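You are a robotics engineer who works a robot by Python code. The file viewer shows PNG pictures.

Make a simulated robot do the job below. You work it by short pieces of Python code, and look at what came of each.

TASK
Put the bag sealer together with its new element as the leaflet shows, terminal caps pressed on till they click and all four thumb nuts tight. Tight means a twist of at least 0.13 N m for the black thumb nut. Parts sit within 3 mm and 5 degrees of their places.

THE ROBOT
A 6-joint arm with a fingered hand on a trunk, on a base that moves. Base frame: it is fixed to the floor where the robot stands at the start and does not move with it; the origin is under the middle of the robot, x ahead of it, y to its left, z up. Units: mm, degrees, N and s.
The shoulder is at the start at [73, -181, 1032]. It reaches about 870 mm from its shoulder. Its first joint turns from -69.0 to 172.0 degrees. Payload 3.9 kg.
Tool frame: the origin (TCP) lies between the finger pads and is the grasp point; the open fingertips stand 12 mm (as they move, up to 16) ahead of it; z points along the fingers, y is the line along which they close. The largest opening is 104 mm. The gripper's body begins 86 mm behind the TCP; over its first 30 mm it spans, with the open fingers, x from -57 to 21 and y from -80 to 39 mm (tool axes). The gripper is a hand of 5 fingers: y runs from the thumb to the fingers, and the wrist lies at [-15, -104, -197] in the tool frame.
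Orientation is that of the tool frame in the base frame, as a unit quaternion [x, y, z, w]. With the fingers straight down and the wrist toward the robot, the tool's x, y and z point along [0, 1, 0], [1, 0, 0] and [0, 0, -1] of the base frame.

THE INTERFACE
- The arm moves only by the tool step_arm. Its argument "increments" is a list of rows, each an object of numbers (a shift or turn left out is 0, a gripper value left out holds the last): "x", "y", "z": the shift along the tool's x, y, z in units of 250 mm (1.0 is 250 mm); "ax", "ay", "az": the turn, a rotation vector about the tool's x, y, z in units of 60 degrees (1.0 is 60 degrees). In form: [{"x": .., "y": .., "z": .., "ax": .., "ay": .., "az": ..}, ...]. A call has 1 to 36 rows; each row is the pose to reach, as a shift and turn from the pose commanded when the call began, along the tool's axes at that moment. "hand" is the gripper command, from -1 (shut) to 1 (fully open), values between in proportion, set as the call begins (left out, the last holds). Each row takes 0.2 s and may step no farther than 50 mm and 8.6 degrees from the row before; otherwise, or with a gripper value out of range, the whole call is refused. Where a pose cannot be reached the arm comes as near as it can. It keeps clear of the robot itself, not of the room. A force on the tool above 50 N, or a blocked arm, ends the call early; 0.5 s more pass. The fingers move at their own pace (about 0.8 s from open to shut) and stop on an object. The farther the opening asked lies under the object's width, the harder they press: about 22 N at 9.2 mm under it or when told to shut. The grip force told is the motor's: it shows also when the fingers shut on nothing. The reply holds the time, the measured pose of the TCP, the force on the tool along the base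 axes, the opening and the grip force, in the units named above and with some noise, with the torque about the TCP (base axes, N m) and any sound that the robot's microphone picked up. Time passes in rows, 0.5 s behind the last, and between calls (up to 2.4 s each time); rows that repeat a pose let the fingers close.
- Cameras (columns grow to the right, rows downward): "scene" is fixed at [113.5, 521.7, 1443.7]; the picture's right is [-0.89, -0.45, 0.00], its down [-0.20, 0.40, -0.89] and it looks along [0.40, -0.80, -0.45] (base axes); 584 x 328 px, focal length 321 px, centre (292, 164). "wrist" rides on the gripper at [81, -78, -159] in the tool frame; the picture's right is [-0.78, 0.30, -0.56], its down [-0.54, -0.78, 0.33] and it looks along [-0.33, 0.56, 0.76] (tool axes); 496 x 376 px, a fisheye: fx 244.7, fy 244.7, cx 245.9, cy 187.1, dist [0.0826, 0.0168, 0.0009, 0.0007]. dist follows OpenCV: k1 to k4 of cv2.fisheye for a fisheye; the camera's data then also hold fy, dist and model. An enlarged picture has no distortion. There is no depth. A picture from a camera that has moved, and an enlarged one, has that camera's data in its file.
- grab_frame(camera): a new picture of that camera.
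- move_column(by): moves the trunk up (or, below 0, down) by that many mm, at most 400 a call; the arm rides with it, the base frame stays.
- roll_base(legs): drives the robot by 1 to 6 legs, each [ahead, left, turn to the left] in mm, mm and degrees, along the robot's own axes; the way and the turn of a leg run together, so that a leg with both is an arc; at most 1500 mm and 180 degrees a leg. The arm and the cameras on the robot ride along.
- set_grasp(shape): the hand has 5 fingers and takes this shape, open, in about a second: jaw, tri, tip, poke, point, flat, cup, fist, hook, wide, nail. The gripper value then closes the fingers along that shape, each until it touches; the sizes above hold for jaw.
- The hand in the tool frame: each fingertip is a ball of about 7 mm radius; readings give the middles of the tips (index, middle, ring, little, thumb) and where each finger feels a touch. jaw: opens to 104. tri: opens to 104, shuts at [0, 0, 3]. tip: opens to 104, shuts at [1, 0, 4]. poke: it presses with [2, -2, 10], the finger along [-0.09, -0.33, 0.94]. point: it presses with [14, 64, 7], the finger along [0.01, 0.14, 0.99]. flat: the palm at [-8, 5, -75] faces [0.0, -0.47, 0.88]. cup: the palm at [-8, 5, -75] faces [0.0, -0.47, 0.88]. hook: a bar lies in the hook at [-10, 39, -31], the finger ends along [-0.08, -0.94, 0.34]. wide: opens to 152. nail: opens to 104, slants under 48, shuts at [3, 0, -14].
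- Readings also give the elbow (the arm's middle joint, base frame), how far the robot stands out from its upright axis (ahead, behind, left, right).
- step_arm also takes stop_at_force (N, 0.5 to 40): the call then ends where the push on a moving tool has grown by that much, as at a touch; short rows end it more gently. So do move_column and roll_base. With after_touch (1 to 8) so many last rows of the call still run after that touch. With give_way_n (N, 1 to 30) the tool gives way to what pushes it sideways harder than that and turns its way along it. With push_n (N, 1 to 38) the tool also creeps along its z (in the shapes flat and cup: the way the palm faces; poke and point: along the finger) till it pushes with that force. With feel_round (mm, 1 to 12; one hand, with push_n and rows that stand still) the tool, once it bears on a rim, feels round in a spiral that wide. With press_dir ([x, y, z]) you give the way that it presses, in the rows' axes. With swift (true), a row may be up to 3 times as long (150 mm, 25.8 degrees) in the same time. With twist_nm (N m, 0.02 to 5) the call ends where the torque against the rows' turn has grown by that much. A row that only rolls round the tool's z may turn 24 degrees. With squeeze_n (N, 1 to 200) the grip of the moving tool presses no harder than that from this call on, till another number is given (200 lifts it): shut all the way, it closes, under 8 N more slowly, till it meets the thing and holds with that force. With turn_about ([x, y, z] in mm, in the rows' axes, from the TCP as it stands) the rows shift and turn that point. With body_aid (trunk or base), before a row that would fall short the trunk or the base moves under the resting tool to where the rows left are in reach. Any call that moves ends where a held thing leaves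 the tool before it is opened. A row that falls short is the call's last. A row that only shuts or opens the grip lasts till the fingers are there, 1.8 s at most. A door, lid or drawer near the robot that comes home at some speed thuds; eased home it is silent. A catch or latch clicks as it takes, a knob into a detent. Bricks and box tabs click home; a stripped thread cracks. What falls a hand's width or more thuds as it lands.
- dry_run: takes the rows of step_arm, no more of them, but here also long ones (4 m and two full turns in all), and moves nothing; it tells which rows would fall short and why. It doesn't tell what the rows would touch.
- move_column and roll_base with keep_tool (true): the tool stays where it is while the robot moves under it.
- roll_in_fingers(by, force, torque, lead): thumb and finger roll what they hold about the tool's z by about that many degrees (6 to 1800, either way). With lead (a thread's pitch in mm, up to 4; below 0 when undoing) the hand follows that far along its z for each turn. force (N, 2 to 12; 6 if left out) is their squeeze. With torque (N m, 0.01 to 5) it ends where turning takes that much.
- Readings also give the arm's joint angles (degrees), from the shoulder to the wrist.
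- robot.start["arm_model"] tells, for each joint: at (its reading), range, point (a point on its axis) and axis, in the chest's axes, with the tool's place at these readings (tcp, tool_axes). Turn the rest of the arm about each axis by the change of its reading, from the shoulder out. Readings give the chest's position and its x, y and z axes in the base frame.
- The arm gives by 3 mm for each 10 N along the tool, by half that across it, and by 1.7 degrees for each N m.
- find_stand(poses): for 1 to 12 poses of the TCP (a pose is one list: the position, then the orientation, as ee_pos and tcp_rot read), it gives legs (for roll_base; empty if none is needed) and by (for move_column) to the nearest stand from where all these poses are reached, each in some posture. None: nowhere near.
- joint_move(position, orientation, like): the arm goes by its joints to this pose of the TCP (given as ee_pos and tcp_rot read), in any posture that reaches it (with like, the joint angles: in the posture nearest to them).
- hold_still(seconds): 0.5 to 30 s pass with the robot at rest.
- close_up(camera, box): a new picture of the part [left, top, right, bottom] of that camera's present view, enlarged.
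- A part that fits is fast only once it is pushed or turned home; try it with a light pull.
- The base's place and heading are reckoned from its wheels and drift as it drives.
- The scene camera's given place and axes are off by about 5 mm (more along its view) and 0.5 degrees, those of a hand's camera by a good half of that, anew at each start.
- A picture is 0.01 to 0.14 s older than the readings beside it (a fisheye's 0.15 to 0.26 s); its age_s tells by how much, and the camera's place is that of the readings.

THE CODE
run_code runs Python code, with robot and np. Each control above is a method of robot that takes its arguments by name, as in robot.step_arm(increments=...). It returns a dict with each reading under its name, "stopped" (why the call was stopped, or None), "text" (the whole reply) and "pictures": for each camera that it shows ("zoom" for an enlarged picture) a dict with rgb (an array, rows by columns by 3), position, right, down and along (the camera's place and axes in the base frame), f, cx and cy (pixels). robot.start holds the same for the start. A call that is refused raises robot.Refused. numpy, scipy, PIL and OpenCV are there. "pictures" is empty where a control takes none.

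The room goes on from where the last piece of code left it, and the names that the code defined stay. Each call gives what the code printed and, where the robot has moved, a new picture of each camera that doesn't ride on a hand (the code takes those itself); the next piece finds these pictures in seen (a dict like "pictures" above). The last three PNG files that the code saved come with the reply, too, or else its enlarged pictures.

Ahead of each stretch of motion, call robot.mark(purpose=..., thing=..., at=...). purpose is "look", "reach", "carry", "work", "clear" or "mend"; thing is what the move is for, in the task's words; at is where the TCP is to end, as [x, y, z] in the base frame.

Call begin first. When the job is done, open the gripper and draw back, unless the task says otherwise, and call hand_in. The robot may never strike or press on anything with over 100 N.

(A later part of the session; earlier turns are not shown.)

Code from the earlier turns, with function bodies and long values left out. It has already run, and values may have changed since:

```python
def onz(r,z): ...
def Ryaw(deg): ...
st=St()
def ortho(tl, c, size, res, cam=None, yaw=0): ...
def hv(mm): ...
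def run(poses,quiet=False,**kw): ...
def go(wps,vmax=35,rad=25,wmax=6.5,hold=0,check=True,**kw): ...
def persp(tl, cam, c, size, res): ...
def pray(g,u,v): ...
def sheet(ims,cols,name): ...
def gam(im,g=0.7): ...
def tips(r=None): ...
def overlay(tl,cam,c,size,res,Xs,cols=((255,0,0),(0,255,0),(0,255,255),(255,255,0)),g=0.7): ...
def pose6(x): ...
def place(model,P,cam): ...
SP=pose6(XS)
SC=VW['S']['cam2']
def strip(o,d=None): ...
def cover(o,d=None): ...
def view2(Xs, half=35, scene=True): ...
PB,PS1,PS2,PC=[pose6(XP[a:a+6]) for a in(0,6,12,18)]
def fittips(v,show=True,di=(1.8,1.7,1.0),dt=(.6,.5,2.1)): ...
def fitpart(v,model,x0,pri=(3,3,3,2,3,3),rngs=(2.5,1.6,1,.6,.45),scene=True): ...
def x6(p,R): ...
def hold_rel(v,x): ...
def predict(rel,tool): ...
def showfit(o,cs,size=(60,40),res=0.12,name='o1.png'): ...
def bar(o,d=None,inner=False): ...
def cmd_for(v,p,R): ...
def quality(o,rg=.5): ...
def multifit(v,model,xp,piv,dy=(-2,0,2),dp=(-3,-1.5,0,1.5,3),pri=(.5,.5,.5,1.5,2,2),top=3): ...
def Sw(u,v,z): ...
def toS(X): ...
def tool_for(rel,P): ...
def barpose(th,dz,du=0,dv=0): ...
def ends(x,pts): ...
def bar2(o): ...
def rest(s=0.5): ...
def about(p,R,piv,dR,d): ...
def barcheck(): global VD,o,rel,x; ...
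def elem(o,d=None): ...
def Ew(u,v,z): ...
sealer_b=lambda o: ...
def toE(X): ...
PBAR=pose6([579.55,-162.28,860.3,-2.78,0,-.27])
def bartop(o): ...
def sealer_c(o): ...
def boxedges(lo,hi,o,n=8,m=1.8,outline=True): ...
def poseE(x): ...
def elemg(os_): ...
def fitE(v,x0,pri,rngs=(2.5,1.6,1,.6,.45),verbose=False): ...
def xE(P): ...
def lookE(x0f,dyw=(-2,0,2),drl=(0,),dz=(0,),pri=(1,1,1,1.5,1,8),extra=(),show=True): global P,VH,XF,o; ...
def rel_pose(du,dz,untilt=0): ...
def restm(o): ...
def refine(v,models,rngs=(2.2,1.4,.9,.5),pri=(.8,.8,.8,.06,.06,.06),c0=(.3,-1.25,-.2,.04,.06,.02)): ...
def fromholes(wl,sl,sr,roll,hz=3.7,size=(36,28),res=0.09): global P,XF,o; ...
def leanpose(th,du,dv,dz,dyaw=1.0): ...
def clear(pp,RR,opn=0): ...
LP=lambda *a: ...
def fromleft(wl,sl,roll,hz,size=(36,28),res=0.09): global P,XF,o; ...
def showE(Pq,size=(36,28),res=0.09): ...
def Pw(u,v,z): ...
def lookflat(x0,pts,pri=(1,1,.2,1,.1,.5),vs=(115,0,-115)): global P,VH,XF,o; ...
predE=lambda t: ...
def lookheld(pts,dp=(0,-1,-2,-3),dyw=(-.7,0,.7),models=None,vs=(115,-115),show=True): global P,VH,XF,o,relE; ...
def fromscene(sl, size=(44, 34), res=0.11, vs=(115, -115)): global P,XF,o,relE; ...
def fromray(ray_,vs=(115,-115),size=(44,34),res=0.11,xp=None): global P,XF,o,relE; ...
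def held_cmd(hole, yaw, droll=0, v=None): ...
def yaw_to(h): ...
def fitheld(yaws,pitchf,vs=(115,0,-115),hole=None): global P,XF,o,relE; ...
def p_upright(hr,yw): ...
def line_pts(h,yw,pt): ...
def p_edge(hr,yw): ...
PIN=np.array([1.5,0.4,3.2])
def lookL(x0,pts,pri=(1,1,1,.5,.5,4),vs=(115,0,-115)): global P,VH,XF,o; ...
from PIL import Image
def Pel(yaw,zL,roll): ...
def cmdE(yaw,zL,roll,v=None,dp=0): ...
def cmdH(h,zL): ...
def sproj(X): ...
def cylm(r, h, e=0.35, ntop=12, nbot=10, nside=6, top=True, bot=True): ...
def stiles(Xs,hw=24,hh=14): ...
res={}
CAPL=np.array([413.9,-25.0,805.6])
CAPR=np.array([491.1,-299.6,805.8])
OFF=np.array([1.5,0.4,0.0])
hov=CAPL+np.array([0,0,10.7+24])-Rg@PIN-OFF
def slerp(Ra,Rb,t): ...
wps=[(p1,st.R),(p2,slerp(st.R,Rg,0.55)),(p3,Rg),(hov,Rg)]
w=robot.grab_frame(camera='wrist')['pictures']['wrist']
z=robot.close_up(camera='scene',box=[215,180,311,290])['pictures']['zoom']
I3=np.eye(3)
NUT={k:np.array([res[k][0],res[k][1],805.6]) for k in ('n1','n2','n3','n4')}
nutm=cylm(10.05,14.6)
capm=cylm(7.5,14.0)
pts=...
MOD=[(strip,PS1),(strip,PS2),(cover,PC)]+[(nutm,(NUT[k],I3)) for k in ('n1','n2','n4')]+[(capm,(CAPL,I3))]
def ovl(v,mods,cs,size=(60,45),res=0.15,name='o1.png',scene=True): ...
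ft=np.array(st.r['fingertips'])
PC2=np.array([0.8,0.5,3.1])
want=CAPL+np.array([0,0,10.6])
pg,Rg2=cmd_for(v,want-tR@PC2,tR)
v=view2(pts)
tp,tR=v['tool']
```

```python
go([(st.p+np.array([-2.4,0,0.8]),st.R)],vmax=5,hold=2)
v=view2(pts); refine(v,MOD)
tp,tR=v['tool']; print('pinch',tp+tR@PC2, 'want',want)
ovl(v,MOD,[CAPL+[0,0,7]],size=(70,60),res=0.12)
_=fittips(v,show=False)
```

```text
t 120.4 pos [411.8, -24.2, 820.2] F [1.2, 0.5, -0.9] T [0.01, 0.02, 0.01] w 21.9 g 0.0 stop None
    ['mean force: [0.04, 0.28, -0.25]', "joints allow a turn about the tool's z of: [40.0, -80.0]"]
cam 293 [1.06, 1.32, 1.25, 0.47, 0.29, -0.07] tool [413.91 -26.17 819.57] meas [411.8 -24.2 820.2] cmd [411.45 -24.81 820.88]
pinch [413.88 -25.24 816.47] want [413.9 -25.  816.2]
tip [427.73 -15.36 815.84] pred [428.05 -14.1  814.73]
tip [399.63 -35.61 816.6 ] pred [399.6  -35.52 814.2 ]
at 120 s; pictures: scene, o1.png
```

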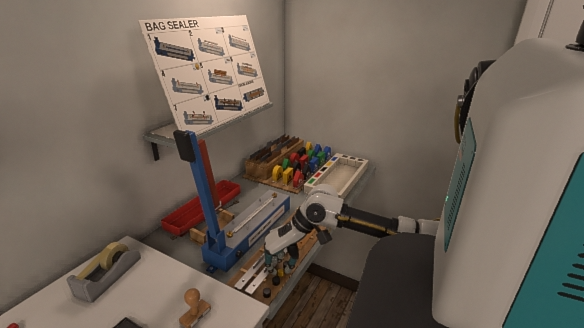

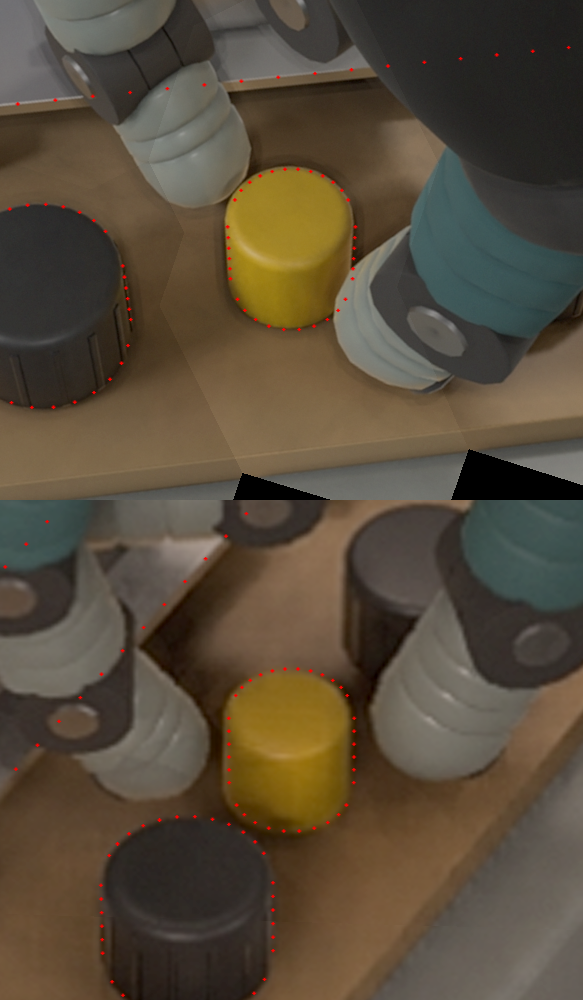

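```python
r=run([(st.p,st.R)]*7,hand=-1,squeeze_n=7.5)
v=view2(pts); refine(v,MOD[:-1])
x=fitpart(v,capm,np.r_[CAPL,0,0,0],pri=(1.5,1.5,1,0.01,5,5))
print(np.array(st.r['fingertips'])[[0,4]])
ovl(v,[(capm,pose6(x))],[CAPL+[0,0,7]],size=(60,45),res=0.1)
tp,tR=v['tool']; Pc=pose6(x); print('cap in tool',tR.T@(Pc[0]-tp), tR.T@Pc[1][:,2])
```

```text
t 122.7 pos [411.7, -24.2, 820.1] F [-0.7, 0.2, -0.2] T [-0.01, 0.01, 0.01] w 13.4 g 7.6 stop None
    ['mean force: [0.1, -0.17, 0.03]', 'touch: [[1.2, 8.2, 2.6], -, -, -, [0.2, -7.8, 2.7]]', "joints allow a turn about the tool's z of: [40.0, -80.0]"]
cam 282 [0.74, 0.9, 1.0, 0.38, 0.25, -0.08] tool [413.42 -25.82 819.45] meas [411.7 -24.2 820.1] cmd [411.45 -24.81 820.88]
fit [(27, 34, 0.04), (32, 34, 0.1)]
part [413.55 -25.55 805.52   0.    -0.06   5.69] sd [0.13 0.08 0.1  0.01 0.59 1.17]
[[  1.   12.4   4.5]
 [ -0.3 -13.2   1.4]]
Traceback (most recent call last):
  File "code115", line 6, in <module>
    ovl(v,[(capm,pose6(x))],[CAPL+[0,0,7]],size=(60,45),res=0.1)
                 ~~~~~^^^
  File "code23", line 51, in pose6
    def pose6(x): return np.array(x[:3]),Rz(x[3])@Rot.from_rotvec(np.radians([x[4],x[5],0])).as_matrix()
                         ~~~~~~~~^^^^^^^
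ValueError: setting an array element with a sequence. The requested array has an inhomogeneous shape after 1 dimensions. The detected shape was (2,) + inhomogeneous part.
at 123 s; pictures: scene, 1277_zoom.png, 1278_zoom.png, 1279_zoom.png
```

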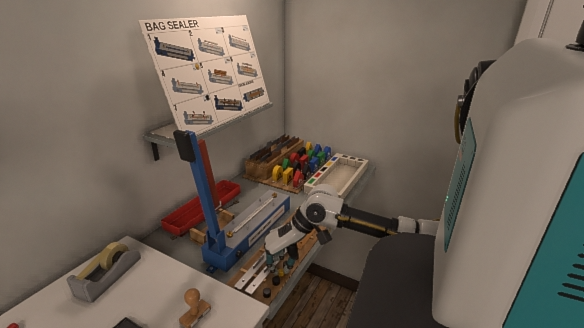

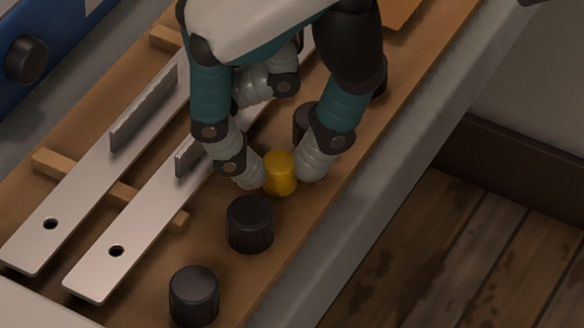

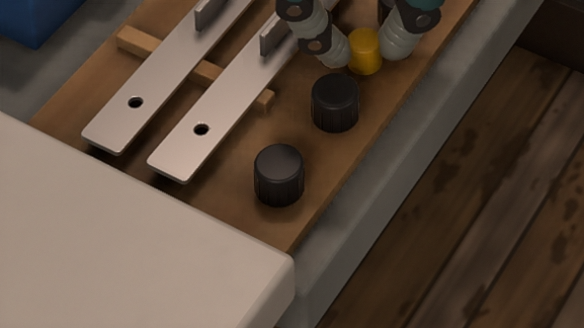

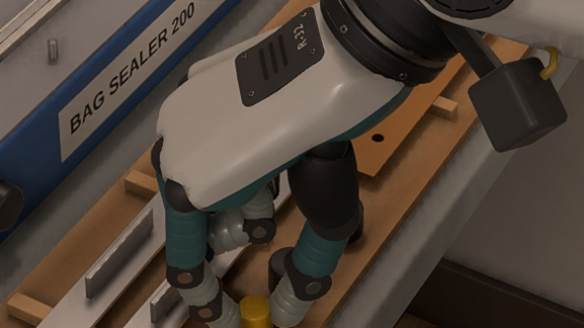

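```python
x,oo=x
def capinfo(v,x):
    tp,tR=v['tool']; Pc=pose6(x); print('part in tool',(tR.T@(Pc[0]-tp)).round(2),'axis',(tR.T@Pc[1][:,2]).round(3),'| sealer',toS(Pc[0]).round(2),'axis world',Pc[1][:,2].round(3))
ovl(v,[(capm,pose6(x))],[CAPL+[0,0,7]],size=(60,45),res=0.08)
capinfo(v,x)
```

```text
part in tool [ 0.25  0.23 13.94] axis [-0.06  0.08 -0.99] | sealer [-173.41  128.24  -49.33] axis world [0.1  0.   0.99]
at 123 s; pictures: o1.png
```

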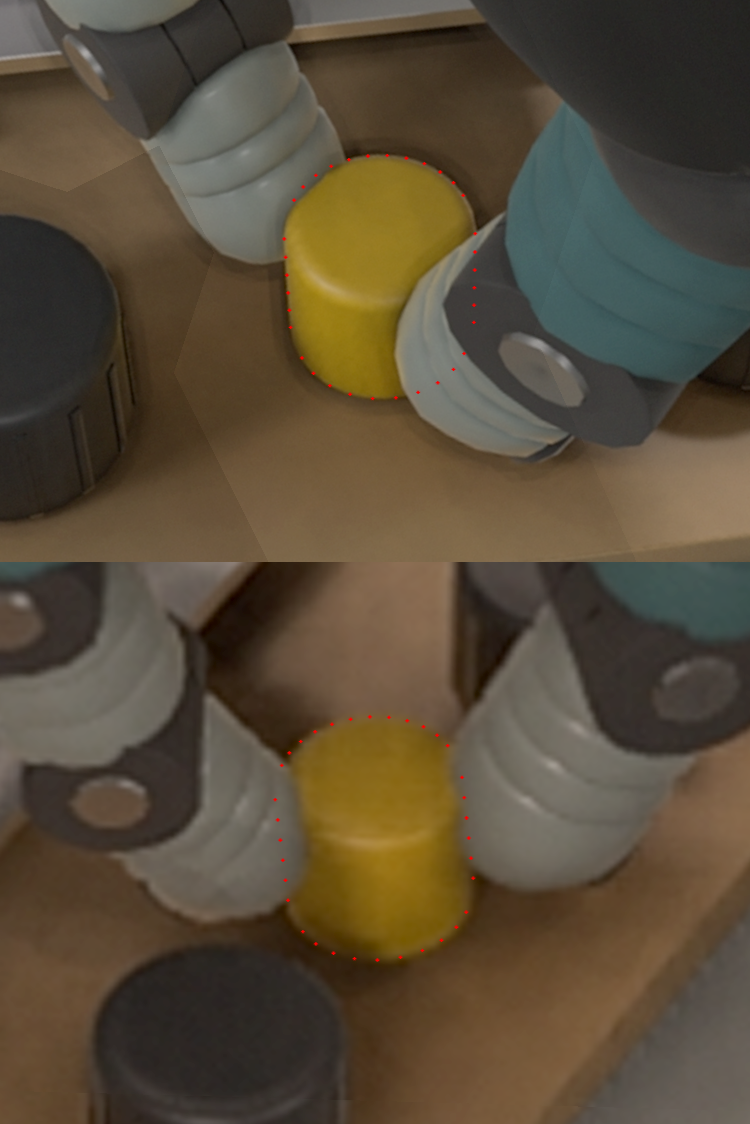

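```python
relC=hold_rel(v,x)
Rg=Ryaw(0)
tp,tR=v['tool']; capT=tR.T@(pose6(x)[0]-tp)
hov=Sw(0,118,26)-Rg@capT-OFF
wps=[(st.p+np.array([0,0,35]),st.R),(np.array([470,-34,900.]),slerp(st.R,Rg,0.6)),(hov+np.array([-45,0,8]),Rg),(hov+np.array([-4,0,5]),Rg),(hov,Rg)]
robot.mark(purpose='carry',thing='terminal cap (left)',at=(hov-np.array([0,0,17])).round(0).tolist())
go(wps,vmax=26,wmax=6.5,rad=20,hold=3)
SPT=[Sw(0,118,32),Sw(0,118,8),Sw(26,70,5),Sw(-26,70,5),Sw(30,150,0),Sw(-30,150,0),Sw(38,110,0),Sw(-38,110,0),Sw(-38,70,0),Sw(-38,30,0),Sw(0,80,5),Sw(-38,-10,0),Sw(-26,-70,5)]
v=view2(SPT)
PEL=poseE(np.r_[Sw(0,0,5),-2.85,0,0])
ST2=[(sealer_c,SP),(bartop,PBAR),(elemg,PEL)]
refine(v,ST2)
x,oo=fitpart(v,capm,predict(relC,v['tool']),pri=(1,1,1,0.01,4,4))
capinfo(v,x)
ovl(v,[(capm,pose6(x))]+ST2,[Sw(0,118,22),Sw(-26,70,5)],size=(55,55),res=0.1)
```

```text
t 126.3 pos [585.1, -44.2, 895.3] F [0.1, 0.6, -0.7] T [0.01, 0.0, 0.04] w 13.4 g 7.0 stop None
    ['mean force: [-0.06, -0.01, -0.27]', 'touch: [[-0.2, 7.6, 3.9], -, -, -, [0.6, -8.3, 2.5]]', "joints allow a turn about the tool's z of: [120.0, -90.0]"]
cam 209 [-0.57, -1.17, 1.42, -0.14, 0.06, -0.01] tool [587.08 -45.27 894.15] meas [585.1 -44.2 895.3] cmd [584.14 -45.02 895.61]
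fit [(26, 34, 0.05), (26, 34, 0.13)]
part [586.8  -44.78 882.25 -35.22  -0.92  -1.9 ] sd [0.19 0.17 0.18 0.01 0.63 1.2 ]
part in tool [ 0.62 -0.23 11.89] axis [ 0.02 -0.02 -1.  ] | sealer [  0.95 117.64  26.58] axis world [-0.02  0.03  1.  ]
at 126 s; pictures: scene, o1.png
```

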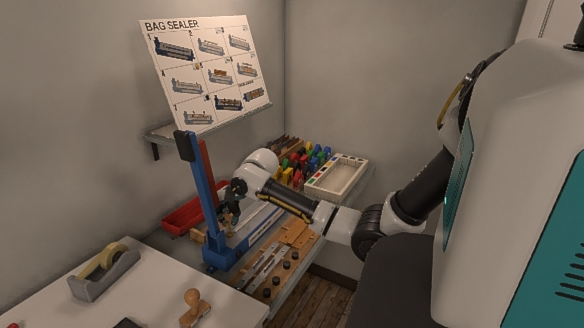

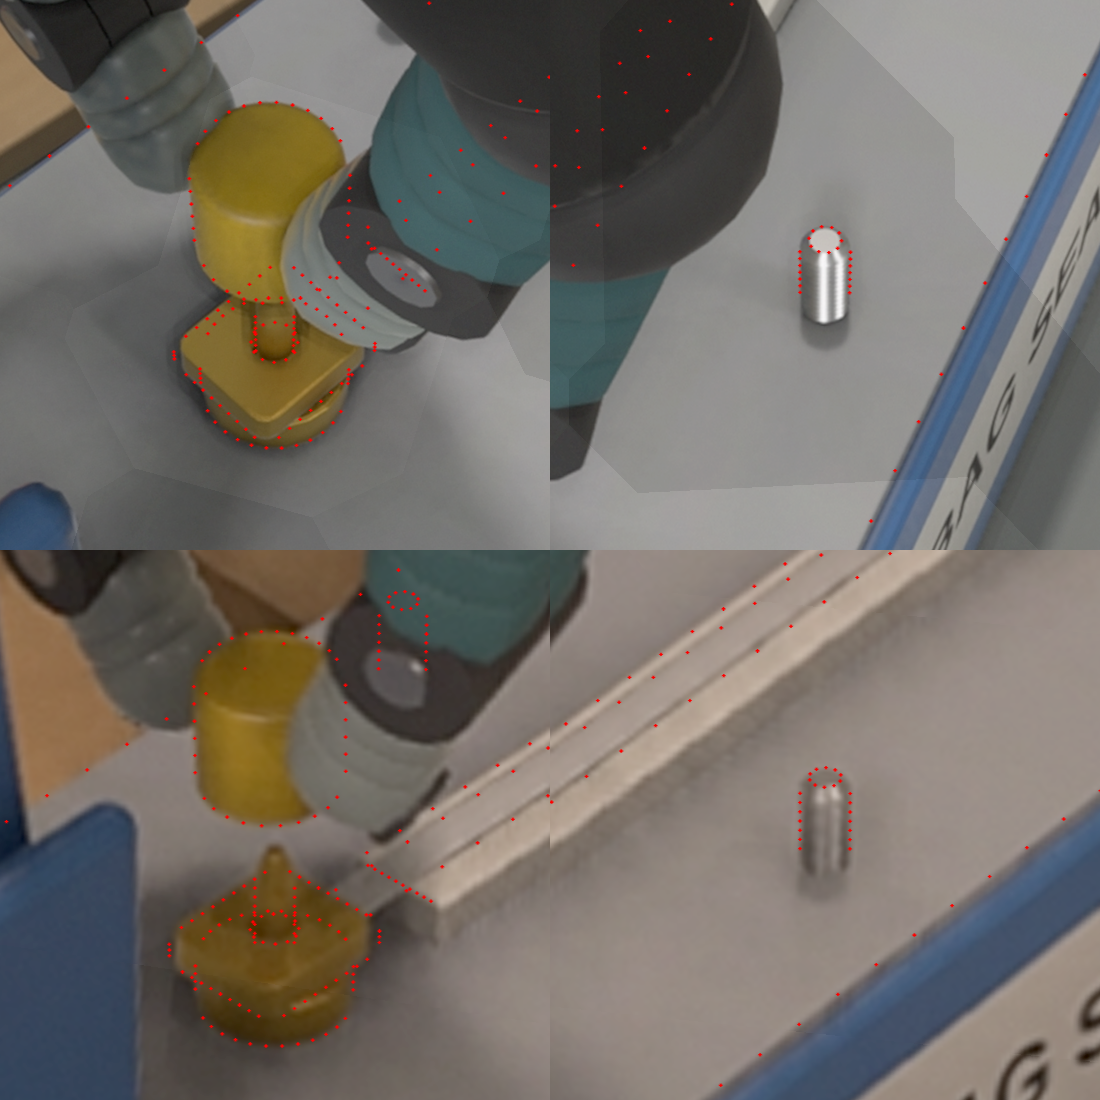

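```python
relC=hold_rel(v,x)
b=pose6(x)[0]
d=Sw(0,118,21)-b
wps=[(st.p+d,st.R),(st.p+d+np.array([0,0,-12.5]),st.R)]
go(wps,vmax=3.5,rad=2,hold=2,stop_at_force=4)
print(st.r['text'][:600])
rest(0.5)
v=view2(SPT); refine(v,ST2)
x,oo=fitpart(v,capm,predict(relC,v['tool']),pri=(1,1,1.5,0.01,4,4))
capinfo(v,x)
ovl(v,[(capm,pose6(x))],[Sw(0,118,16)],size=(55,45),res=0.08)
```

```text
t 128.5 pos [584.6, -44.3, 878.3] F [-0.3, -0.6, 3.7] T [-0.01, -0.03, 0.05] w 13.5 g 7.0 stop None
    ['mean force: [0.59, 0.11, 2.98]', 'touch: [[0.7, 6.7, 3.7], -, -, -, [0.1, -8.0, 2.0]]', "joints allow a turn about the tool's z of: [120.0, -90.0]"]
time_s: 128.5
ee_pos: [584.6, -44.3, 878.3]
tcp_rot: [0.707, 0.708, -0.004, 0.003]
wrist_force: [-0.3, -0.6, 3.7]
mean force: [0.59, 0.11, 2.98]
torque: [-0.01, -0.03, 0.05]
width: 13.5
gripper_force: 7.0
shape: tip
fingertips: [[1.0, 12.4, 4.5], [-9.6, -3.3, -58.5], [-25.3, -4.1, -65.8], [-37.1, -5.2, -70.6], [-0.3, -13.2, 1.4]]
touch: [[0.7, 6.7, 3.7], -, -, -, [0.1, -8.0, 2.0]]
joint angles: [18.3, 7.4, 0.0, 84.9, 4.9, -66.3, 2.7]
elbow: [176.1, -7.4, 1034.6]
joints allow a turn about the tool's z of: [120.0, -90.0]
trunk travel left (down, up): [-439.0, 18.0]
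robot x, y, heading: [19.5, 20
t 129.0 pos [584.6, -44.2, 878.3] F [-0.1, -0.6, 3.3] T [-0.01, -0.02, -0.02] w 13.5 g 7.7 stop None
    ['mean force: [0.2, -0.14, 3.28]', 'touch: [[-0.3, 7.4, 2.0], -, -, -, [-0.6, -8.0, 2.5]]']
cam 166 [-0.05, -0.8, -0.15, 0.01, 0.15, -0.08] tool [585.04 -44.41 877.7 ] meas [584.6 -44.2 878.3] cmd [583.24 -44.62 877.53]
fit [(26, 34, 0.04), (24, 34, 0.06)]
part [585.54 -44.2  865.83 -35.22   0.6   -1.37] sd [0.14 0.12 0.15 0.01 0.6  0.95]
part in tool [ 0.33  0.51 11.86] axis [-0.01 -0.03 -1.  ] | sealer [ -0.41 118.16  10.16] axis world [-0.03  0.01  1.  ]
at 129 s; pictures: scene, o1.png
```

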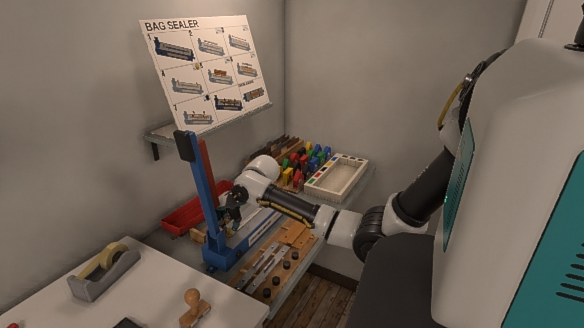

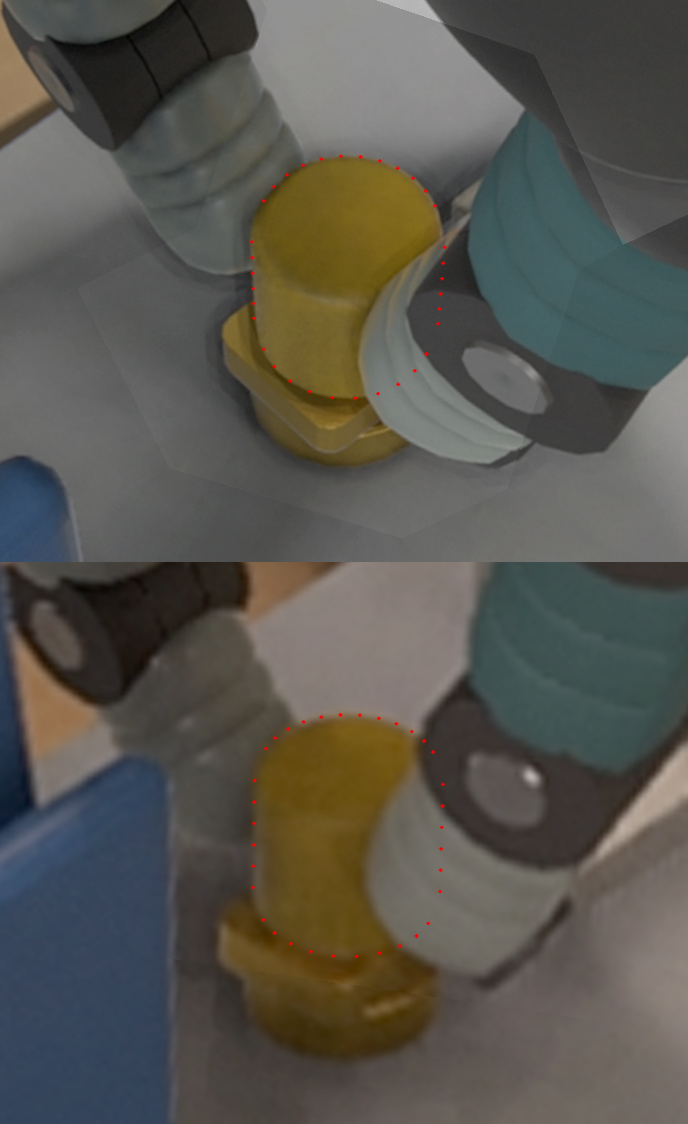

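```python
robot.mark(purpose='work',thing='terminal cap (left)',at=(st.p-np.array([0,0,2])).round(0).tolist())
p0=st.p.copy()
ps=[(p0,st.R)]+[(p0-np.array([0,0,k*1.0]),st.R) for k in range(1,6)]+[(p0-np.array([0,0,5.]),st.R)]
r=run(ps,hand=-1,squeeze_n=16,stop_at_force=16)
print(r['text'])
```

```text
t 131.0 pos [584.4, -43.7, 874.3] F [2.4, 3.1, 3.5] T [0.01, -0.01, 0.03] w 10.4 g 16.0 stop None
    ['touch: [[0.6, 6.4, 3.4], -, -, -, [4.3, -5.0, 1.2]]', "joints allow a turn about the tool's z of: [110.0, -90.0]"]
time_s: 131.0
ee_pos: [584.4, -43.7, 874.3]
tcp_rot: [0.706, 0.708, 0.001, 0.001]
wrist_force: [2.4, 3.1, 3.5]
torque: [0.01, -0.01, 0.03]
width: 10.4
gripper_force: 16.0
shape: tip
fingertips: [[0.5, 9.6, 3.1], [-9.6, -3.3, -58.5], [-25.2, -4.1, -63.8], [-36.6, -4.9, -69.7], [6.6, -8.3, 1.0]]
touch: [[0.6, 6.4, 3.4], -, -, -, [4.3, -5.0, 1.2]]
joint angles: [18.2, 7.5, 0.0, 84.4, 5.4, -65.4, 2.7]
elbow: [177.2, -6.9, 1034.3]
joints allow a turn about the tool's z of: [110.0, -90.0]
trunk travel left (down, up): [-439.0, 18.0]
robot x, y, heading: [19.5, 208.7, 3.4]
stands out: [591.0, 297.0, 284.0, 351.0]
chest position: [-7.8, 206.5, 1335.7]
chest axes: [[0.9982, 0.0601, -0.0022], [-0.0601, 0.9982, 0.0017], [0.0023, -0.0016, 1.0]]
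at 131 s; pictures: scene
```

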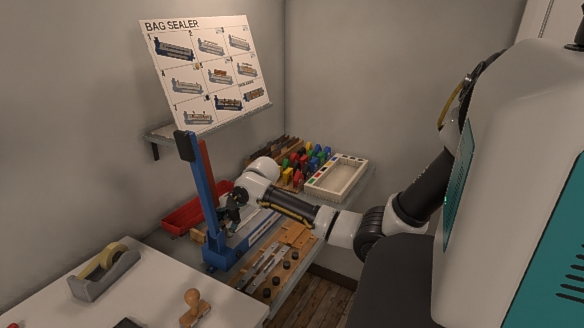

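```python
v=view2(SPT); refine(v,ST2)
x,oo=fitpart(v,capm,np.r_[Sw(0,118,10),0,0,0],pri=(1,1,1.5,0.01,4,4))
capinfo(v,x)
ovl(v,[(capm,pose6(x))],[Sw(0,118,16)],size=(55,45),res=0.08)
```

```text
cam 152 [0.96, -0.63, 0.29, 0.05, 0.05, 0.02] tool [585.52 -43.37 874.26] meas [584.4 -43.7 874.3] cmd [583.24 -44.62 872.53]
fit [(25, 34, 0.07), (20, 34, 0.1)]
part [585.84 -44.85 865.46  -0.     0.79   1.25] sd [0.19 0.17 0.17 0.01 0.98 1.06]
part in tool [-1.45  0.3   8.81] axis [-0.02  0.02 -1.  ] | sealer [ -0.09 117.52   9.79] axis world [ 0.02 -0.01  1.  ]
at 131 s; pictures: o1.png
```

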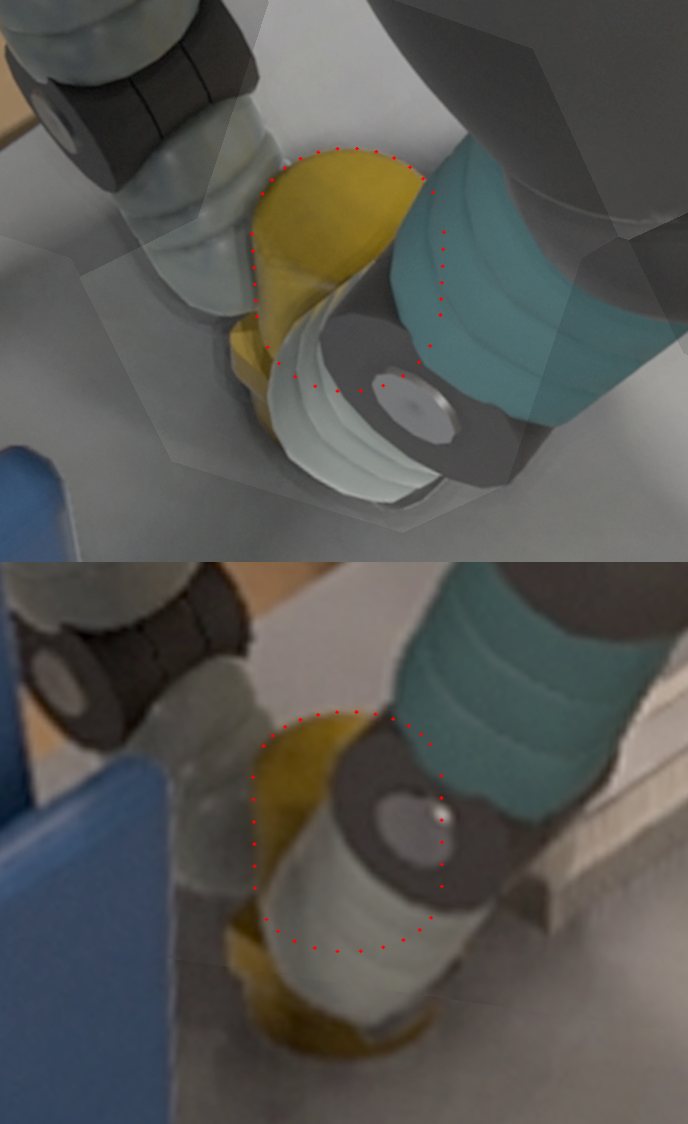

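```python
robot.mark(purpose='reach',thing='terminal cap (left), its top',at=(Sw(-7,118,36)).round(0).tolist())
p0=st.p+np.array([0,0,2.0])
ps=[(p0,st.R)]*5+[(p0+np.array([0,0,k]),st.R) for k in (5,12,18,21)]
r=run(ps,hand=hv(21),squeeze_n=7.5)
print(np.array(r['fingertips'])[[0,4]])
p1=st.p+np.array([-5.5,-0.5,0])
r=run([(st.p+(p1-st.p)*t,st.R) for t in (0.3,0.7,1,1,1,1)],hand=-1,squeeze_n=10)
print(np.array(r['fingertips'])[[0,4]])
v=view2(SPT); refine(v,ST2)
x,oo=fitpart(v,capm,np.r_[Sw(0,118,10),0,0,0],pri=(1,1,1.5,0.01,4,4))
capinfo(v,x)
ovl(v,[(capm,pose6(x))],[Sw(0,118,22)],size=(55,45),res=0.08)
tt=fittips(v); print([toS(t).round(1) for t in tt])
```

```text
t 133.1 pos [583.7, -46.0, 894.7] F [0.4, -0.3, -0.3] T [0.0, 0.02, 0.0] w 22.8 g 0.2 stop None
    ["joints allow a turn about the tool's z of: [120.0, -90.0]"]
[[ -0.5  17.1   4. ]
 [  0.9 -18.3   2.5]]
t 134.8 pos [577.8, -46.2, 894.8] F [-0.2, 0.8, -0.2] T [0.03, -0.01, -0.01] w 0.0 g 10.0 stop None
    ['mean force: [-0.1, 0.1, 0.07]', "joints allow a turn about the tool's z of: [120.0, -100.0]"]
[[ 1.4  4.8  3.7]
 [-0.1 -4.8  2.7]]
cam 162 [0.86, -2.2, -0.18, 0.0, 0.08, -0.06] tool [579.13 -43.93 895.28] meas [577.8 -46.2 894.8] cmd [577.74 -45.12 895.53]
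fit [(22, 34, 0.1), (18, 34, 0.12)]
part [585.37 -42.25 867.88   0.     6.22  -7.44] sd [0.16 0.21 0.38 0.01 2.18 1.8 ]
part in tool [ 1.81  6.28 27.39] axis [-0.11 -0.13 -0.98] | sealer [ -0.67 120.1   12.21] axis world [-0.13 -0.11  0.99]
tip [584.66 -41.6  892.77] pred [585.62 -40.73 890.55]
tip [575.47 -44.25 890.67] pred [574.83 -43.47 890.48]
[array([ -1.3, 120.7,  37.1]), array([-10.4, 117.6,  35. ])]
at 135 s; pictures: scene, o1.png, o2.png
```

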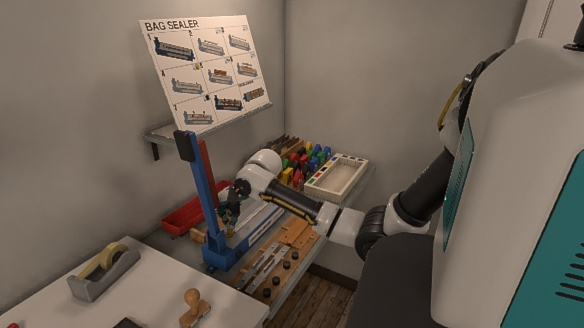

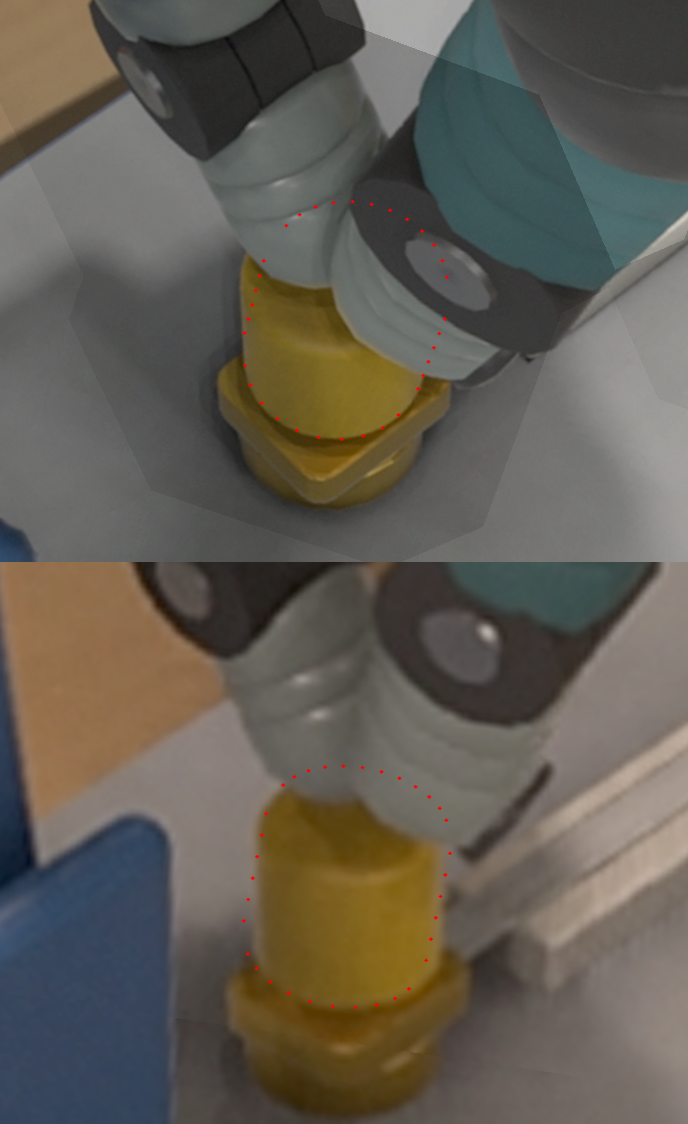

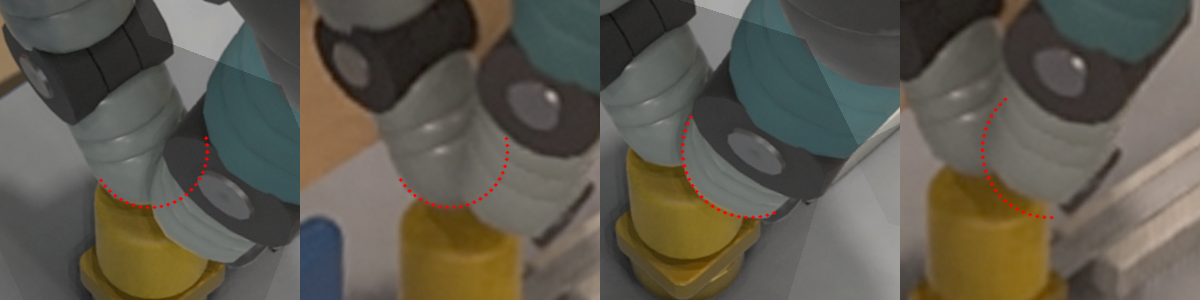

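```python
robot.mark(purpose='work',thing='terminal cap (left)',at=Sw(0,118,33).round(0).tolist())
p1=st.p+np.array([6.0,-1.2,-1.0])
ps=[(st.p+(p1-st.p)*0.6,st.R),(p1,st.R)]+[(p1-np.array([0,0,k]),st.R) for k in (2,4,5.5,7,8.5,10,11.5,13)]
r=run(ps,stop_at_force=15)
print(r['text'])
```

```text
t 137.2 pos [583.5, -47.7, 889.6] F [-2.9, -0.1, 14.7] T [0.05, 0.11, 0.02] w 0.0 g 10.2 stop None
    ['touch: [-, -, -, -, [3.3, -4.1, 9.7]]', "joints allow a turn about the tool's z of: [120.0, -90.0]"]
time_s: 137.2
ee_pos: [583.5, -47.7, 889.6]
tcp_rot: [0.707, 0.707, -0.001, 0.004]
wrist_force: [-2.9, -0.1, 14.7]
torque: [0.05, 0.11, 0.02]
width: 0.0
gripper_force: 10.2
shape: tip
fingertips: [[4.7, 5.0, 4.0], [-7.5, -2.2, -57.5], [-25.0, -3.8, -64.8], [-36.6, -5.9, -70.1], [-0.1, -4.8, 2.7]]
touch: [-, -, -, -, [3.3, -4.1, 9.7]]
joint angles: [18.7, 8.1, 0.0, 86.2, 5.8, -67.7, 2.8]
elbow: [177.8, -8.0, 1033.7]
joints allow a turn about the tool's z of: [120.0, -90.0]
trunk travel left (down, up): [-439.0, 18.0]
robot x, y, heading: [19.4, 208.7, 3.4]
stands out: [590.0, 298.0, 284.0, 353.0]
chest position: [-10.5, 206.8, 1337.0]
chest axes: [[0.9982, 0.0599, 0.0001], [-0.0599, 0.9982, 0.0016], [0.0, -0.0016, 1.0]]
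at 137 s; pictures: scene
```

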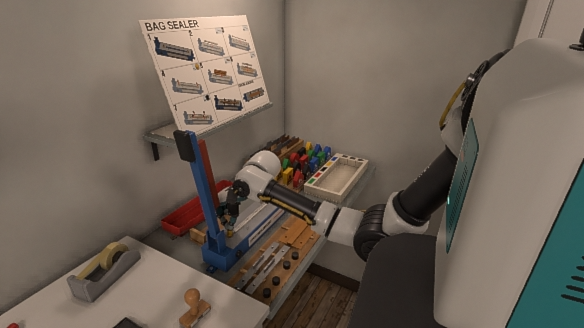

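```python
v=view2(SPT); refine(v,ST2)
xc=np.r_[Sw(0,118,9),0,0,0]
ovl(v,[(capm,pose6(xc))],[Sw(0,118,18)],size=(50,40),res=0.07)
print(toS(v['tool'][0]))
```

```text
cam 198 [0.07, -2.1, 0.41, 0.06, 0.03, 0.05] tool [585.17 -46.75 889.73] meas [583.5 -47.7 889.6] cmd [583.74 -46.32 881.53]
[ -0.55 115.59  34.06]
at 137 s; pictures: o1.png
```

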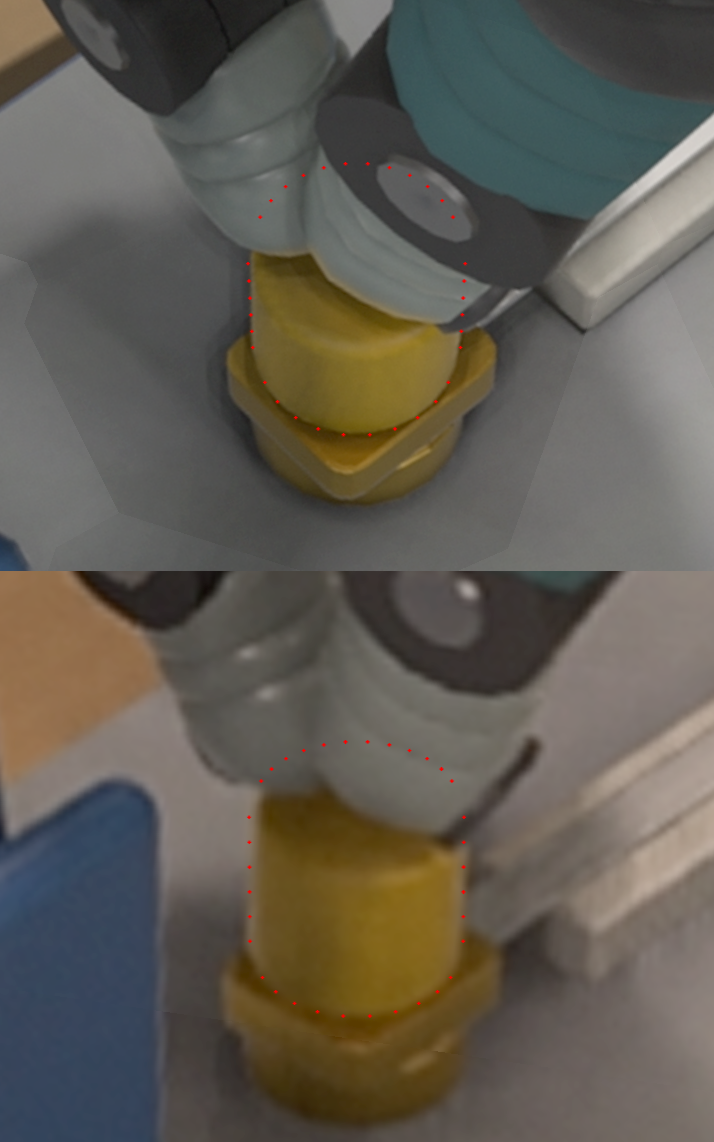

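```python
p1=st.p.copy()
ps=[(p1+np.array([0.25*k,0.25*k,-k]),st.R) for k in (1,2,3,4,5,6,6.5)]
r=run(ps,stop_at_force=12)
print(r['text']); print([k for k in r])
```

```text
t 139.2 pos [588.0, -46.7, 890.7] F [-0.8, -0.3, 2.9] T [0.01, 0.04, 0.0] w 0.0 g 8.0 stop stopped in row 7: the force on the tool changed by as much as was asked; the commanded pose now lies on the row's line, as far along as the tool got
    ["joints allow a turn about the tool's z of: [120.0, -90.0]", 'heard: snap', "stopped in row 7: the force on the tool changed by as much as was asked; the commanded pose now lies on the row's line, as far along as the tool got"]
time_s: 139.2
ee_pos: [588.0, -46.7, 890.7]
tcp_rot: [0.707, 0.707, -0.001, 0.004]
wrist_force: [-0.8, -0.3, 2.9]
torque: [0.01, 0.04, 0.0]
width: 0.0
gripper_force: 8.0
shape: tip
fingertips: [[1.8, 6.6, 4.1], [-8.2, -2.7, -55.8], [-25.2, -5.0, -64.7], [-36.8, -5.9, -68.9], [-0.6, -3.7, 3.2]]
joint angles: [19.0, 7.9, 0.0, 86.1, 5.6, -67.8, 2.8]
elbow: [177.4, -10.4, 1035.8]
joints allow a turn about the tool's z of: [120.0, -90.0]
trunk travel left (down, up): [-439.0, 18.0]
robot x, y, heading: [19.8, 208.6, 3.5]
stands out: [594.0, 297.0, 284.0, 353.0]
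chest position: [-6.6, 205.4, 1337.3]
chest axes: [[0.9982, 0.0603, -0.0023], [-0.0603, 0.9982, 0.0024], [0.0025, -0.0022, 1.0]]
heard: snap
stopped in row 7: the force on the tool changed by as much as was asked; the commanded pose now lies on the row's line, as far along as the tool got
['stopped', 'text', 'time_s', 'ee_pos', 'tcp_rot', 'wrist_force', 'torque', 'width', 'gripper_force', 'shape', 'fingertips', 'joint angles', 'elbow', "joints allow a turn about the tool's z of", 'trunk travel left (down, up)', 'robot x, y, heading', 'stands out', 'chest position', 'chest axes', 'heard', 'stopped in row 7', 'pictures']
at 139 s; pictures: scene
```

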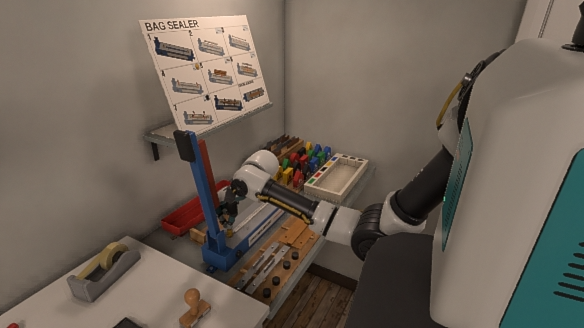

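```python
rest(0.5)
v=view2(SPT); refine(v,ST2)
ovl(v,[(capm,pose6(xc))],[Sw(0,118,18)],size=(50,40),res=0.07)
print(toS(v['tool'][0]), st.p)
```

```text
t 139.7 pos [588.0, -46.7, 889.6] F [-1.6, 0.7, 4.0] T [0.02, 0.05, 0.01] w 0.0 g 9.9 stop None
    ['mean force: [-0.24, -0.21, 4.01]']
cam 196 [0.13, -0.77, -1.02, 0.01, 0.06, 0.01] tool [588.81 -46.08 890.25] meas [588.  -46.7 889.6] cmd [588.  -46.7 890.7]
[  3.06 116.44  34.56] [588.  -46.7 890.7]
at 140 s; pictures: scene, o1.png
```

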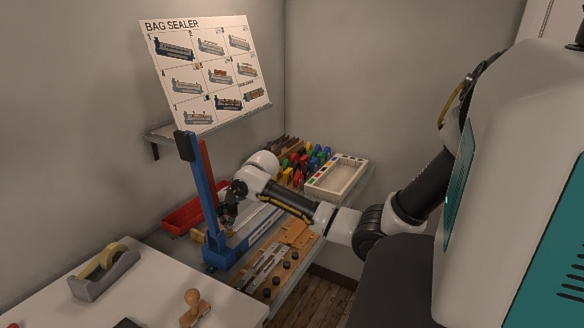

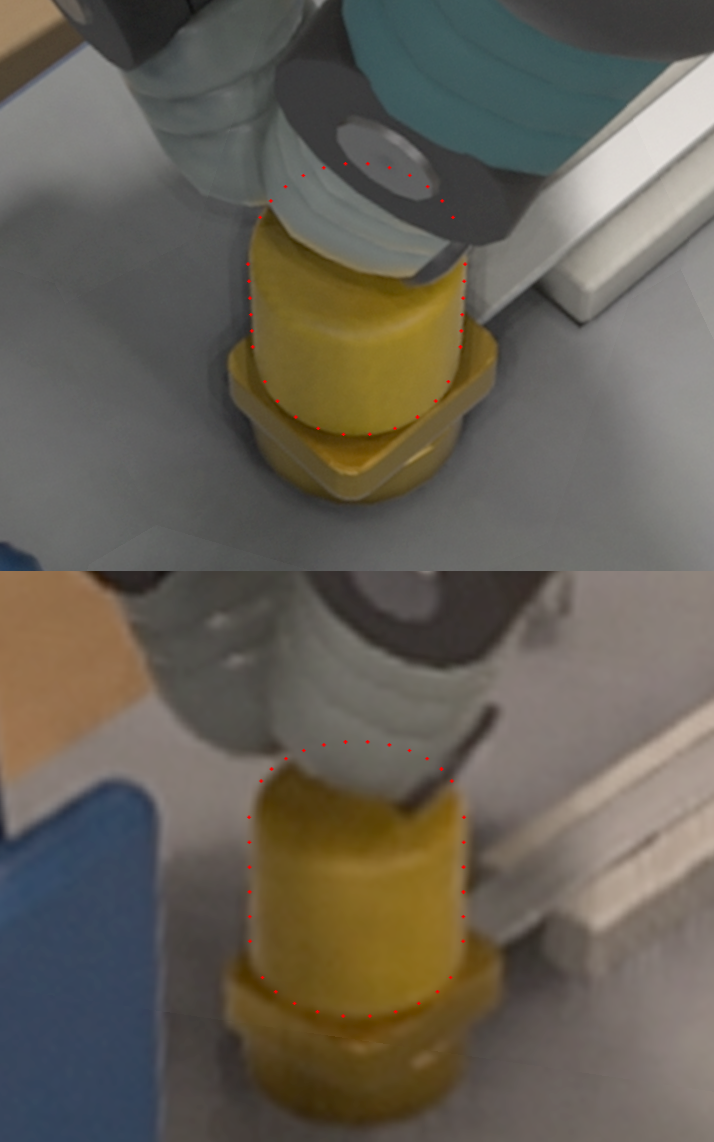

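```python
robot.mark(purpose='work',thing='terminal cap (left), light pull',at=[585,-45,879])
R0=Ryaw(0)
pa=np.array([584.0,-44.9,894.0])
r=run([(st.p+np.array([0,0,3.]),R0),(pa,R0),(pa,R0),(pa,R0),(pa,R0)],hand=hv(21),squeeze_n=5)
print(np.array(r['fingertips'])[[0,4]])
pb=np.array([583.6,-44.8,879.5])
go([(pb,R0)],vmax=6,hold=1,stop_at_force=3)
print(np.array(st.r['fingertips'])[[0,4]])
v=view2(SPT); refine(v,ST2); print(toS(v['tool'][0]+v['tool'][1]@PC2))
ovl(v,[(capm,pose6(xc))],[Sw(0,118,18)],size=(50,40),res=0.09)
```

```text
t 140.9 pos [583.9, -45.5, 891.8] F [0.0, 0.4, -0.2] T [0.01, -0.03, 0.05] w 21.5 g 0.1 stop None
    ['mean force: [-0.3, -0.33, -0.04]', "joints allow a turn about the tool's z of: [120.0, -90.0]"]
[[ -0.2  18.1   3.9]
 [ -0.7 -18.4   3.2]]
t 142.3 pos [582.8, -44.1, 877.3] F [0.4, 0.0, -0.7] T [-0.02, 0.03, 0.01] w 21.7 g 0.0 stop None
    ["joints allow a turn about the tool's z of: [120.0, -90.0]"]
[[ -0.2  18.1   3.9]
 [ -0.7 -18.4   3.2]]
cam 134 [1.03, -1.44, -1.39, 0.03, 0.08, 0.03] tool [584.13 -44.13 877.13] meas [582.8 -44.1 877.3] cmd [583.6 -44.8 879.5]
[ -1.35 118.97  18.36]
at 142 s; pictures: scene, o1.png
```

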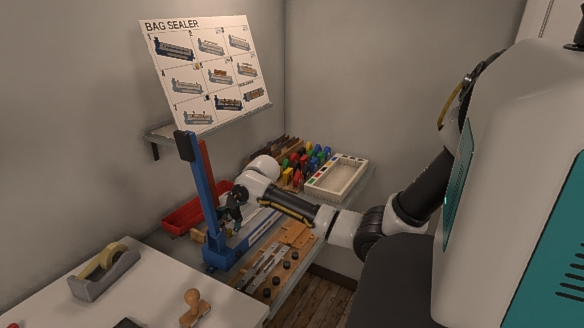

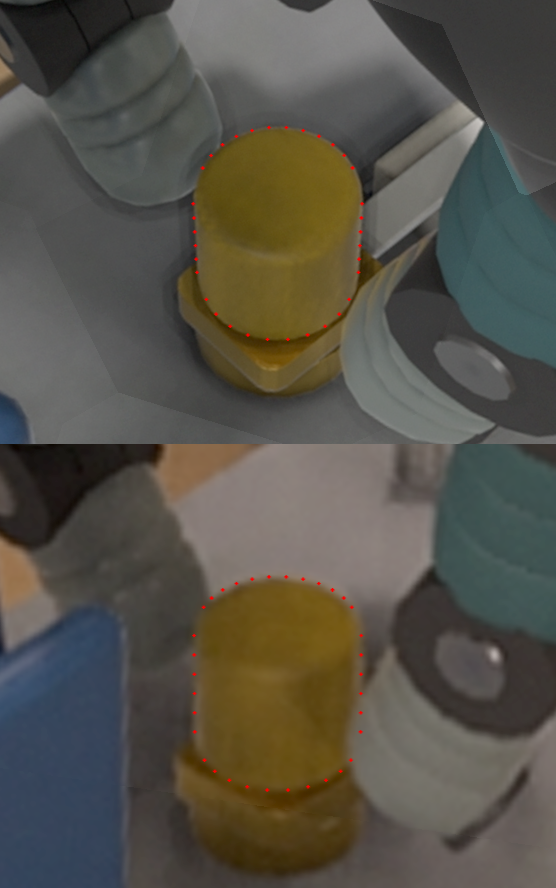

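```python
pb=st.p+np.array([1.1,-0.9,0])
r=run([(pb,R0)]*7,hand=-1,squeeze_n=5)
r=run([(pb+np.array([0,0,k]),R0) for k in (1,2,3,3.5,3.5,3.5)],stop_at_force=3.5)
print(r['text'][:330])
v=view2(SPT); refine(v,ST2); print(toS(v['tool'][0]+v['tool'][1]@PC2))
ovl(v,[(capm,pose6(xc))],[Sw(0,118,18)],size=(50,40),res=0.09)
```

```text
t 144.0 pos [583.6, -45.2, 876.1] F [0.1, 0.9, -1.0] T [0.0, 0.03, 0.04] w 11.5 g 5.1 stop None
    ['mean force: [0.11, 0.49, 0.15]', 'touch: [[0.7, 6.7, 3.3], -, -, -, [0.7, -7.2, 2.0]]', "joints allow a turn about the tool's z of: [120.0, -90.0]"]
t 146.0 pos [583.4, -45.1, 877.1] F [-0.4, 1.1, -1.3] T [0.01, -0.03, 0.01] w 10.9 g 4.9 stop stopped in row 6: the force on the tool changed by as much as was asked; the commanded pose now lies on the row's line, as far along as the tool got
    ['mean force: [-0.28, 0.44, -3.26]', 'touch: [[-0.8, 6.4, 2.6], -, -, -, [1.5, -8.1, 3.1]]', "joints allow a turn about the tool's z of: [120.0, -90.0]", "stopped in row 6: the force on the tool changed by as much as was asked; the commanded pose now lies on the row's line, as far along as the tool got"]
time_s: 146.0
ee_pos: [583.4, -45.1, 877.1]
tcp_rot: [0.706, 0.708, -0.002, -0.002]
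wrist_force: [-0.4, 1.1, -1.3]
mean force: [-0.28, 0.44, -3.26]
torque: [0.01, -0.03, 0.01]
width: 10.9
gripper_force: 4.9
shape: tip
fingertips: [[0.4, 12.6, 4.1], [-8.5, -3.0, -56.6], [-25.0, -6.1, -64.8], [-36.0, -6.5, -69.0], [1.0, -12.9, 2.8
cam 154 [0.08, -1.45, -0.16, 0.05, 0.05, -0.06] tool [585.07 -45.16 877.51] meas [583.4 -45.1 877.1] cmd [583.4 -45.1 877.1]
[ -0.35 117.99  18.73]
at 146 s; pictures: scene, o1.png
```

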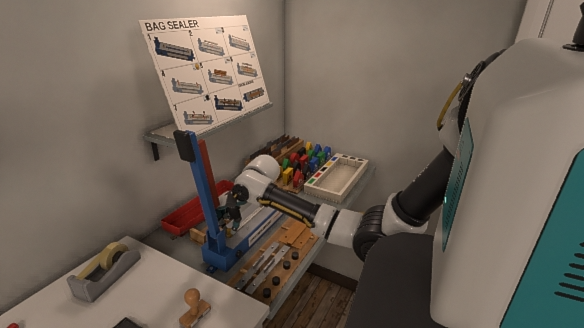

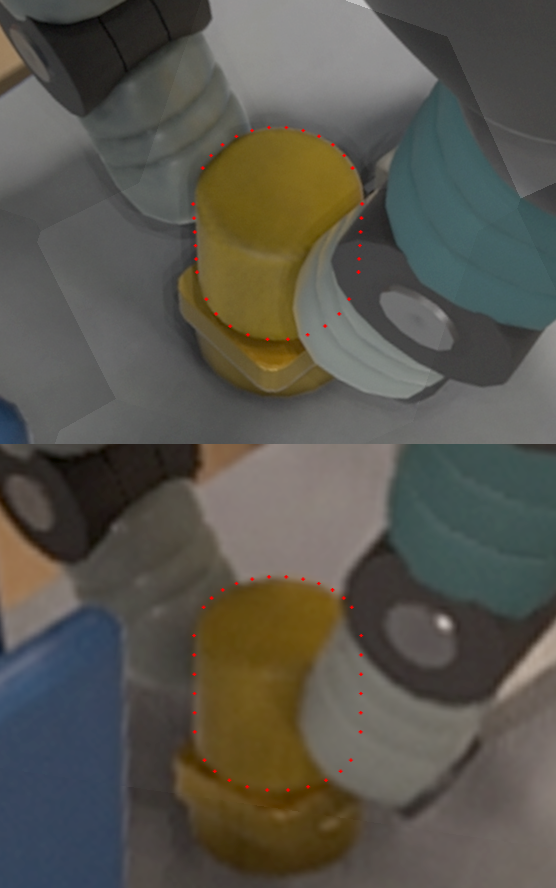

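```python
tl=stiles([CAPR+[0,0,7],CAPR+[-25,0,7],CAPR+[10,10,0]],48,27)
im=persp(tl,SC,CAPR+np.array([-5,0,5]),(80,60),0.07)
im0,g=im
Image.fromarray(gam(im0)).save('a.png')
def s2w(g,u,v,z): return onz(pray(g,u,v),z)
G=g
im=ortho(tl,np.array([485,-300,812.]),(80,80),0.1,cam=SC)
print(type(im))
im=im[0] if isinstance(im,tuple) else im
Image.fromarray(gam(im)).save('b.png')
```

```text
<class 'numpy.ndarray'>
at 146 s; pictures: a.png, b.png
```

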